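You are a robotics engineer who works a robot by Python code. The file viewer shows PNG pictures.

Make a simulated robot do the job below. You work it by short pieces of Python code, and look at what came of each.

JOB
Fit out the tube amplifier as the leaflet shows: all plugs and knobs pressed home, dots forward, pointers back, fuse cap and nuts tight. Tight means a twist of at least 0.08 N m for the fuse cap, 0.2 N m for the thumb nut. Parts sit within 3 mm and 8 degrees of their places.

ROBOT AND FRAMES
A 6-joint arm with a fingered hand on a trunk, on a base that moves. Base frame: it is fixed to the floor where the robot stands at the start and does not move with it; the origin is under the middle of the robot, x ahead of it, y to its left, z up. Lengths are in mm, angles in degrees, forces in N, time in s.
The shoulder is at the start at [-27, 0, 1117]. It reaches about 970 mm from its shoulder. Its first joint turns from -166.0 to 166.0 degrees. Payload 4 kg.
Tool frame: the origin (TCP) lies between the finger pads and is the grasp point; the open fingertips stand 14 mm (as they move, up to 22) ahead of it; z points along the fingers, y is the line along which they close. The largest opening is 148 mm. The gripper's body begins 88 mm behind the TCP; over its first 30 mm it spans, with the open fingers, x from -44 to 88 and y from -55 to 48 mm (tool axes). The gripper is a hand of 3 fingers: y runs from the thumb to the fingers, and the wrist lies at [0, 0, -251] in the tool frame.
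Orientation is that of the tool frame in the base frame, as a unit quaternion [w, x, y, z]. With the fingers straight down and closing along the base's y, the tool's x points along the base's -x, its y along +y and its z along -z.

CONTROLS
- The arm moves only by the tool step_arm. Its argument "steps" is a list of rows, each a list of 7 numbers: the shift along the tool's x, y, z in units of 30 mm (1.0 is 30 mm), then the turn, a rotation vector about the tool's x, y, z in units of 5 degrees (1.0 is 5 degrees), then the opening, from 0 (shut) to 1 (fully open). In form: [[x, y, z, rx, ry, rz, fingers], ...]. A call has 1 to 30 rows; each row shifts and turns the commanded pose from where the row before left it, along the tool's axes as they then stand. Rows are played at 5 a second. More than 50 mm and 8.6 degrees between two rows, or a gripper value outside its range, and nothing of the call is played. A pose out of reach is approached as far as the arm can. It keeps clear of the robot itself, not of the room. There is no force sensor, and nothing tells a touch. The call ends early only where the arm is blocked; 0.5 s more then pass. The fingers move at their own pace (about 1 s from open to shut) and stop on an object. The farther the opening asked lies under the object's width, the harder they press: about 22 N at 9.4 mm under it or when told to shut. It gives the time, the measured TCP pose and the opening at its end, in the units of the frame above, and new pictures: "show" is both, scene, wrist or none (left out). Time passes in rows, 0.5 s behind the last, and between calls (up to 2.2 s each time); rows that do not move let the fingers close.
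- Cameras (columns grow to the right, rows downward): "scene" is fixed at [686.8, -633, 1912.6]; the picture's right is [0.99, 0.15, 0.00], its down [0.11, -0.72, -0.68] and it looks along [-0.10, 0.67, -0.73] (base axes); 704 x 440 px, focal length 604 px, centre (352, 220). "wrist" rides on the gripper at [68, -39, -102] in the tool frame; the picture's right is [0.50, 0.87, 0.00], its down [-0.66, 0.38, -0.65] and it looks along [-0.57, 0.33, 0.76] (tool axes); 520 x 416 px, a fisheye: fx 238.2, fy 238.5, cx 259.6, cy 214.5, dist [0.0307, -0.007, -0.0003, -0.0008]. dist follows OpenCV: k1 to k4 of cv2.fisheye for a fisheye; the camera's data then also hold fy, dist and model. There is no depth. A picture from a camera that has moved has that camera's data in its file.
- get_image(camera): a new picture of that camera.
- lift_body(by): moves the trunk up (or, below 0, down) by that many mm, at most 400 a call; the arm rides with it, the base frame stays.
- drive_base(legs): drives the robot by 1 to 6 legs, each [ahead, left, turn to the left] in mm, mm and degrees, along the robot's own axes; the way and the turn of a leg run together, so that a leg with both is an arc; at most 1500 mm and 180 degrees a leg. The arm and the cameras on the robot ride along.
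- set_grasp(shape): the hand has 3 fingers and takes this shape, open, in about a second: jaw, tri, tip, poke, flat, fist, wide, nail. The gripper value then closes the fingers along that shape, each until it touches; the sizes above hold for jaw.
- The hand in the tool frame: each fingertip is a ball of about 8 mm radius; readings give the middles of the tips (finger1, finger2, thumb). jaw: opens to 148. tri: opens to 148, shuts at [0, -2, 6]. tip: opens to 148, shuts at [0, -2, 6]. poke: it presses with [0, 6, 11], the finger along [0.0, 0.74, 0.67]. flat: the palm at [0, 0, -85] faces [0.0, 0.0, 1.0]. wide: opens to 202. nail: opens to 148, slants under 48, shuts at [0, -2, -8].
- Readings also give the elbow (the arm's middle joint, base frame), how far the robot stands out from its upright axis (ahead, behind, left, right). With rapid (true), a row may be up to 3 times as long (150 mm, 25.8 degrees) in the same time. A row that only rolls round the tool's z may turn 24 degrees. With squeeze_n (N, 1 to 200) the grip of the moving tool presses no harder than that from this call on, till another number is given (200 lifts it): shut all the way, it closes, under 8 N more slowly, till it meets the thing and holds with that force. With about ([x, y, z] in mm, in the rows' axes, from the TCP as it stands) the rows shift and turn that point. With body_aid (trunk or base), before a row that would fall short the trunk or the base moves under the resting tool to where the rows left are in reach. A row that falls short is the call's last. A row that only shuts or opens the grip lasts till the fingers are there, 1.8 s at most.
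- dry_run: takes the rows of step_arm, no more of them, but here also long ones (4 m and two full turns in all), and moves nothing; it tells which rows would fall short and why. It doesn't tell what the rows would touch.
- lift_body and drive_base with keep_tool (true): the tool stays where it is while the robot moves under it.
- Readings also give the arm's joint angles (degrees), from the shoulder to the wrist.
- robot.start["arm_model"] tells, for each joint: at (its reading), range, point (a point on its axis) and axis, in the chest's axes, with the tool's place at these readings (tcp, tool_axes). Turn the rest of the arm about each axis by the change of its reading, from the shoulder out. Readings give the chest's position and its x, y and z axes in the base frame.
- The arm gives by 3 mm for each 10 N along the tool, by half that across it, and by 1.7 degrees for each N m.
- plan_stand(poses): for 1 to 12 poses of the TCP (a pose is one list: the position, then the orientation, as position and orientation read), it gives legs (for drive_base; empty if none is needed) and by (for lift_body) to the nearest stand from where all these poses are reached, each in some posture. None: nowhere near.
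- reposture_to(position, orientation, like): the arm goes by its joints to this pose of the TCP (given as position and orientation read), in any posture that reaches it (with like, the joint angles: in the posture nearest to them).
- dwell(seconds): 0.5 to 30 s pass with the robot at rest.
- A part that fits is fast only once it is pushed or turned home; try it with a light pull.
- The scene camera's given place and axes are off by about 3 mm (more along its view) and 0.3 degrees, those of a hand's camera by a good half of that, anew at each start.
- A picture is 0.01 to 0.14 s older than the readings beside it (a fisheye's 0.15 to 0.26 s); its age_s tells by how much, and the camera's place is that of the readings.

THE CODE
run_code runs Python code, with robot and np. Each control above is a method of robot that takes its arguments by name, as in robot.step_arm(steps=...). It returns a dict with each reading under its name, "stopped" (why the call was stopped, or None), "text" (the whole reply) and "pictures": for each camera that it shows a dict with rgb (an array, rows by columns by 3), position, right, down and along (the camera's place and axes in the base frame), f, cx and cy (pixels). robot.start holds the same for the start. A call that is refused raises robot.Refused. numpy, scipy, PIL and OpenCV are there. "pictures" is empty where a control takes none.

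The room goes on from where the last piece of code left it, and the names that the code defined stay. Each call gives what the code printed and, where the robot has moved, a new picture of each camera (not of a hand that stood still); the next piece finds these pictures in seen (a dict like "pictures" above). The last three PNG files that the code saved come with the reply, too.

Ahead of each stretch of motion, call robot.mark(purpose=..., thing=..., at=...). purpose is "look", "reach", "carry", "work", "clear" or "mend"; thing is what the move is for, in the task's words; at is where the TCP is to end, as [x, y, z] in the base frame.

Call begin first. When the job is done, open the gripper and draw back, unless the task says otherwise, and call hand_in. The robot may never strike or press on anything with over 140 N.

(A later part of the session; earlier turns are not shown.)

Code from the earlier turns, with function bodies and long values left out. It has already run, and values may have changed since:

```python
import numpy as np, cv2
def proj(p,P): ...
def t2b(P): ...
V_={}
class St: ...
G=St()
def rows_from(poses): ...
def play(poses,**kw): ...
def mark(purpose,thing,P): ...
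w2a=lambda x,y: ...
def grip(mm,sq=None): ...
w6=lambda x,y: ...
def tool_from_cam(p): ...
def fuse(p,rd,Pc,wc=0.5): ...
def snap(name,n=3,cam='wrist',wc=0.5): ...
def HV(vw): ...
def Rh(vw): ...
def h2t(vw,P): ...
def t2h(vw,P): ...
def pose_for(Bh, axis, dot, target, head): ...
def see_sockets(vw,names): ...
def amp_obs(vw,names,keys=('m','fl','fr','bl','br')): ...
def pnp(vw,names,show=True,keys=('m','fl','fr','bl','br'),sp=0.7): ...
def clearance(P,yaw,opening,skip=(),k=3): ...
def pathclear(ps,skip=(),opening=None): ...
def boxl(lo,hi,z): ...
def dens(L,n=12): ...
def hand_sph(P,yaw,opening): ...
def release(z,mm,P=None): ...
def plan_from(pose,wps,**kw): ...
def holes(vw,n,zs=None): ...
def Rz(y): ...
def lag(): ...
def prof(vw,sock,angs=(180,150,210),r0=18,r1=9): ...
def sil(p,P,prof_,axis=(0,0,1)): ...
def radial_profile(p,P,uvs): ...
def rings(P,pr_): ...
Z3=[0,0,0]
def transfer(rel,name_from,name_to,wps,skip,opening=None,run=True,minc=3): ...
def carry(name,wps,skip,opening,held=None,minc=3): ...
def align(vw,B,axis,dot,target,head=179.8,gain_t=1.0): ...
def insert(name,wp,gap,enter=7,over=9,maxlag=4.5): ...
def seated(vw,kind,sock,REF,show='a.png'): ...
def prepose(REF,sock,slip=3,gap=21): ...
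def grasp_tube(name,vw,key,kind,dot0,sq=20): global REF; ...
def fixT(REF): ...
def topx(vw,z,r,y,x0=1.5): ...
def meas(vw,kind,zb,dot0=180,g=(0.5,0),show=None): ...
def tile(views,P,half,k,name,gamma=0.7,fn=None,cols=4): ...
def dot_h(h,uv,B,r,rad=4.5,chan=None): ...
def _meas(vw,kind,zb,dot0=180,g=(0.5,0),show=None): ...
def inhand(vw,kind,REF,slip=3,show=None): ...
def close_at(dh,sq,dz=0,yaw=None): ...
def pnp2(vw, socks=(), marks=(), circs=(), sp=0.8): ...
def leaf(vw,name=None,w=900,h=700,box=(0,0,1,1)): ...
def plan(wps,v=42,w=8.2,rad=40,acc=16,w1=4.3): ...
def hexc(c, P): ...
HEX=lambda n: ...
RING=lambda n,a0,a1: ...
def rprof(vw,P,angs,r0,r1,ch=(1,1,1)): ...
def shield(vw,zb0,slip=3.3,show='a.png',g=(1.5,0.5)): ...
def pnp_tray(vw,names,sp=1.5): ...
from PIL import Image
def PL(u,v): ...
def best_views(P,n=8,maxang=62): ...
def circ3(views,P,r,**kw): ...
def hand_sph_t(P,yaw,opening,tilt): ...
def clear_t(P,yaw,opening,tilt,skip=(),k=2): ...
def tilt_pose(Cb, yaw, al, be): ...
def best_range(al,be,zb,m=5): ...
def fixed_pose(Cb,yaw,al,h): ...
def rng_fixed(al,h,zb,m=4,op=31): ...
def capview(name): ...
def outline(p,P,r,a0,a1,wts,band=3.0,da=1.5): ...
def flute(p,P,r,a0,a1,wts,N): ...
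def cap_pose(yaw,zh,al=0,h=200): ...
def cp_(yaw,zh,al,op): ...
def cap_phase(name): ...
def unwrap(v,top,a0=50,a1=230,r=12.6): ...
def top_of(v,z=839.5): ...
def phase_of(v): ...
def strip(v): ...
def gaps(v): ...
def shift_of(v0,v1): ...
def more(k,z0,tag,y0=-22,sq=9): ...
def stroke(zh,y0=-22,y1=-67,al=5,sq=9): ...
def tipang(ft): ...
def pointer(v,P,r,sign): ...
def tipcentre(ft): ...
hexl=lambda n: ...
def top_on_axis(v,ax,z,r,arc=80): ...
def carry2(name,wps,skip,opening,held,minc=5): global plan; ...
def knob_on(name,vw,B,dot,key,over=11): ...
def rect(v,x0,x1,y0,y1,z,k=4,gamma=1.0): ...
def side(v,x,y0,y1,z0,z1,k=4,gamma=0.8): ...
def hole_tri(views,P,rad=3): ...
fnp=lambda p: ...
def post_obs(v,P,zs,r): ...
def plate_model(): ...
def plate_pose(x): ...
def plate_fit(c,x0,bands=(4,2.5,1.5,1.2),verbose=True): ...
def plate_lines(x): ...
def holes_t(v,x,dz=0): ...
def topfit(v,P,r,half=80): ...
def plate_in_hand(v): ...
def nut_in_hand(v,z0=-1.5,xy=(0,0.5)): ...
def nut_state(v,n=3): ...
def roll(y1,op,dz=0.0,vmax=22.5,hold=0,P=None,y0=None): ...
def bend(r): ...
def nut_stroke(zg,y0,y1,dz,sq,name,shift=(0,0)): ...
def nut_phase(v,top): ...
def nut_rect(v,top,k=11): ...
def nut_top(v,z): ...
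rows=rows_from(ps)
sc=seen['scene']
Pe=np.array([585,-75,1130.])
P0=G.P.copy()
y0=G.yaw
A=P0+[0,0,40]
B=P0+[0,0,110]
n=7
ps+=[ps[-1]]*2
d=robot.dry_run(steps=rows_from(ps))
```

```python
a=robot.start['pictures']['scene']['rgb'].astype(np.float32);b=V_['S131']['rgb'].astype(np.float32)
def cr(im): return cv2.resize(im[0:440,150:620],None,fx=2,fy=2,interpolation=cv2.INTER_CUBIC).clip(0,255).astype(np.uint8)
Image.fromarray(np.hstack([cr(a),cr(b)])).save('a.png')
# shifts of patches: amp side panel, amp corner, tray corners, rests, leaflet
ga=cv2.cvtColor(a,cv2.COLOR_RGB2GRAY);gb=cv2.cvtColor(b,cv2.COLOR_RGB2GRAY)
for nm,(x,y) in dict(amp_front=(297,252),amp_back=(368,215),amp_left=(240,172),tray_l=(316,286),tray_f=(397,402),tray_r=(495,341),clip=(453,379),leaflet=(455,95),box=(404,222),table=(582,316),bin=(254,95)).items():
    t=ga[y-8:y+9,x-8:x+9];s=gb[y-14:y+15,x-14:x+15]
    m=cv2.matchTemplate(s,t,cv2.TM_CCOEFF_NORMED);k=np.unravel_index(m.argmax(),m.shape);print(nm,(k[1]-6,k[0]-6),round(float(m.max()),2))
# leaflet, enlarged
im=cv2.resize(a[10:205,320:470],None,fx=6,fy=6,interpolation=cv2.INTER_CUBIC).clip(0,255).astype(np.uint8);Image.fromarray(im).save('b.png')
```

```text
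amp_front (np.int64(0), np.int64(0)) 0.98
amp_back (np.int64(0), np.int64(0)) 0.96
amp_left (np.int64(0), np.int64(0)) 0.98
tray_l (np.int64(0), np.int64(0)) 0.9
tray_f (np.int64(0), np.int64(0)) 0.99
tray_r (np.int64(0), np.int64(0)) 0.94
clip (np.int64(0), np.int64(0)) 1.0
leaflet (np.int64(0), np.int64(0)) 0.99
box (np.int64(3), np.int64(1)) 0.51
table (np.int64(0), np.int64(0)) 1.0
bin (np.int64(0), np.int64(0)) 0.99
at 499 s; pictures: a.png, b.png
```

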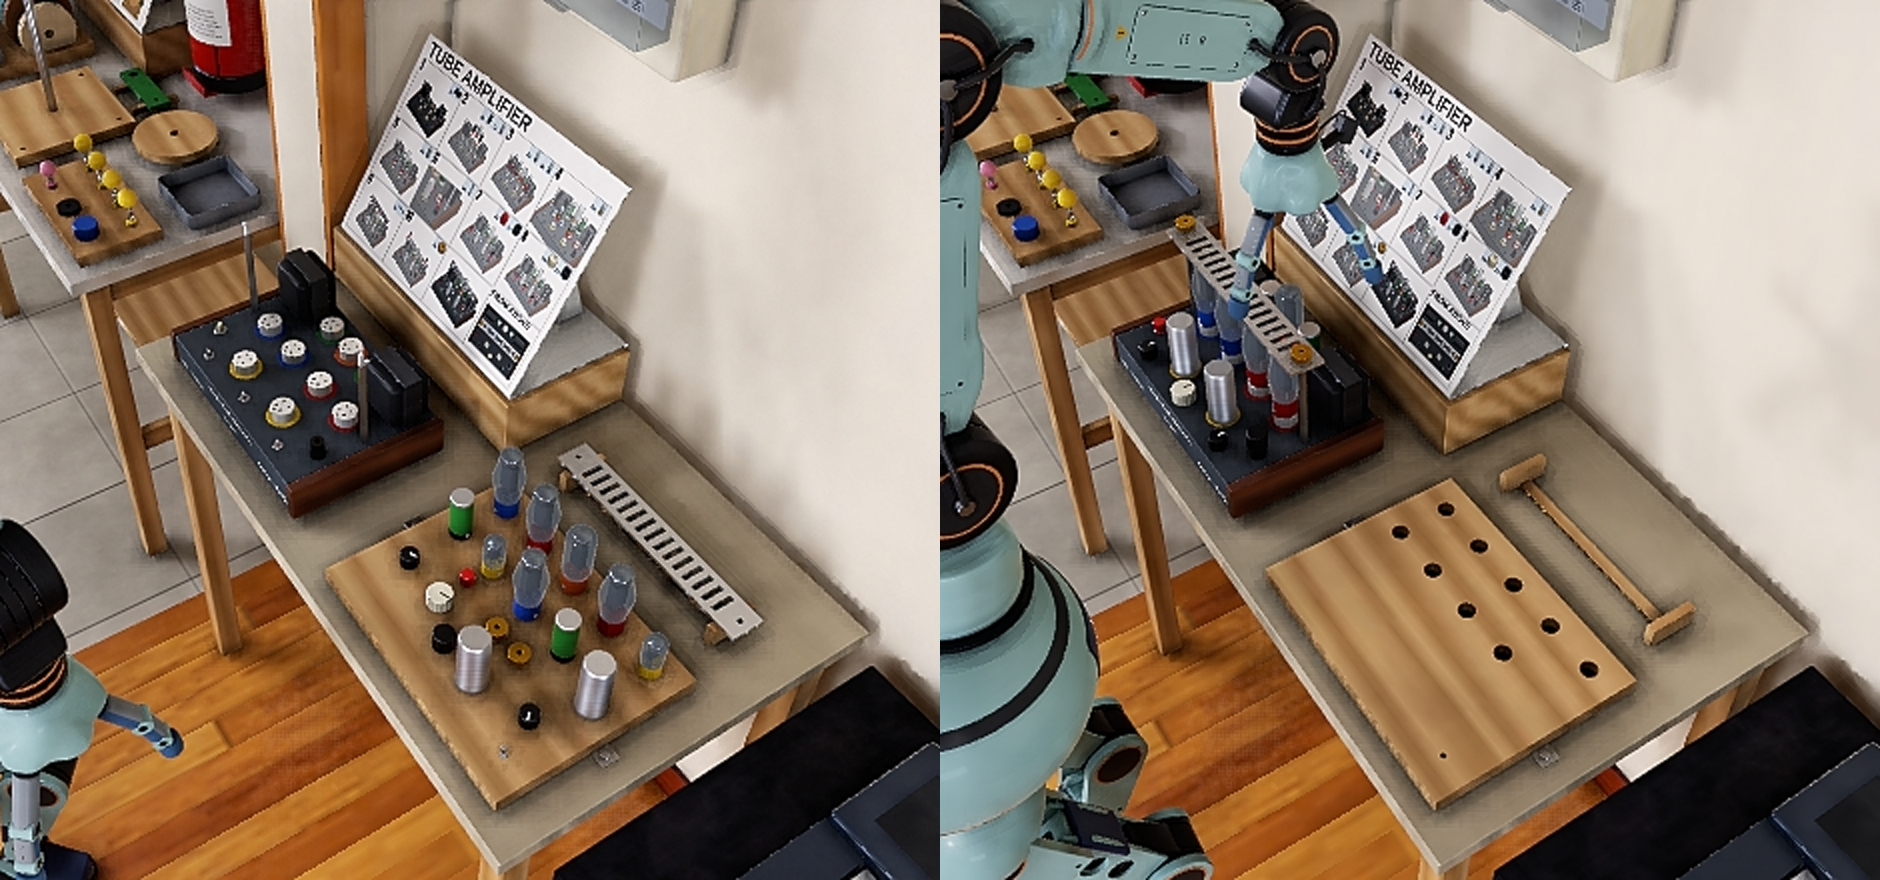

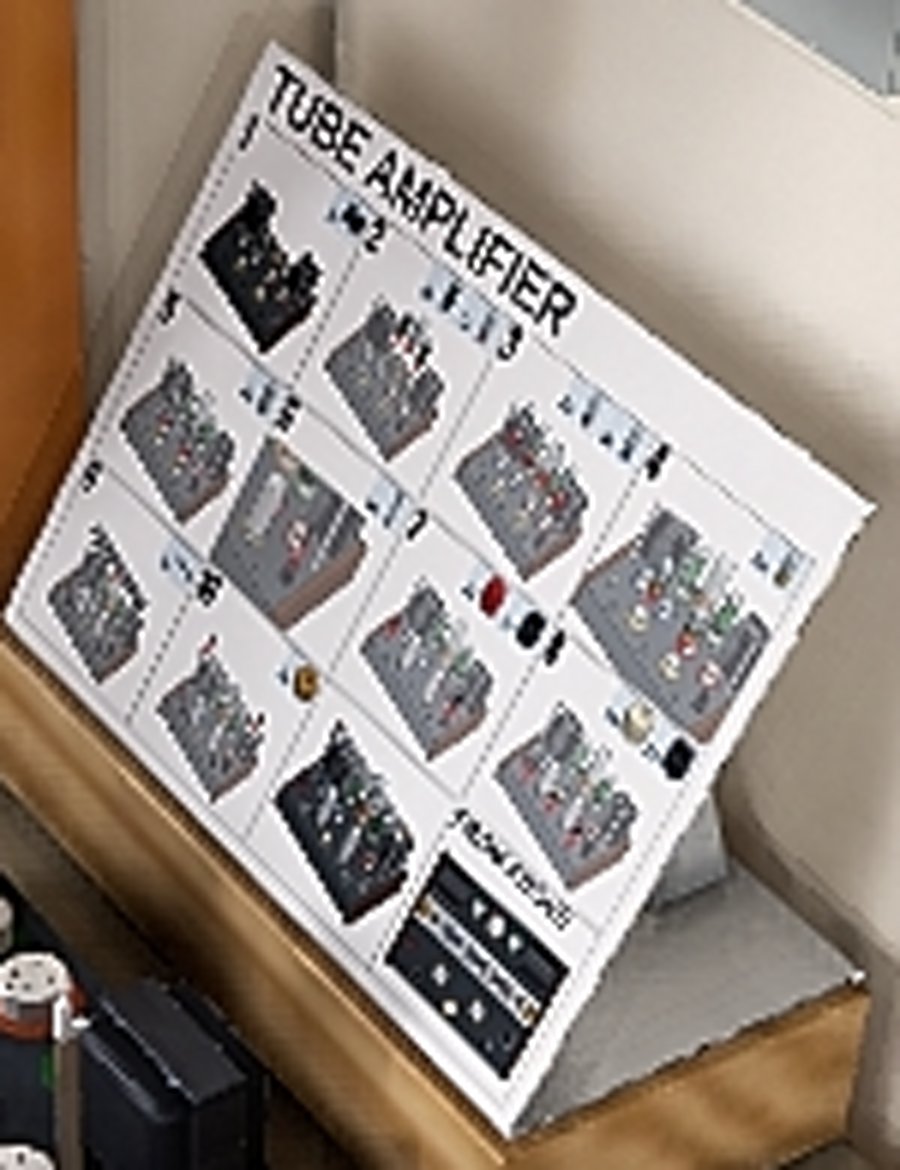

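Request:
hand_in()

```text
Handed in.
```

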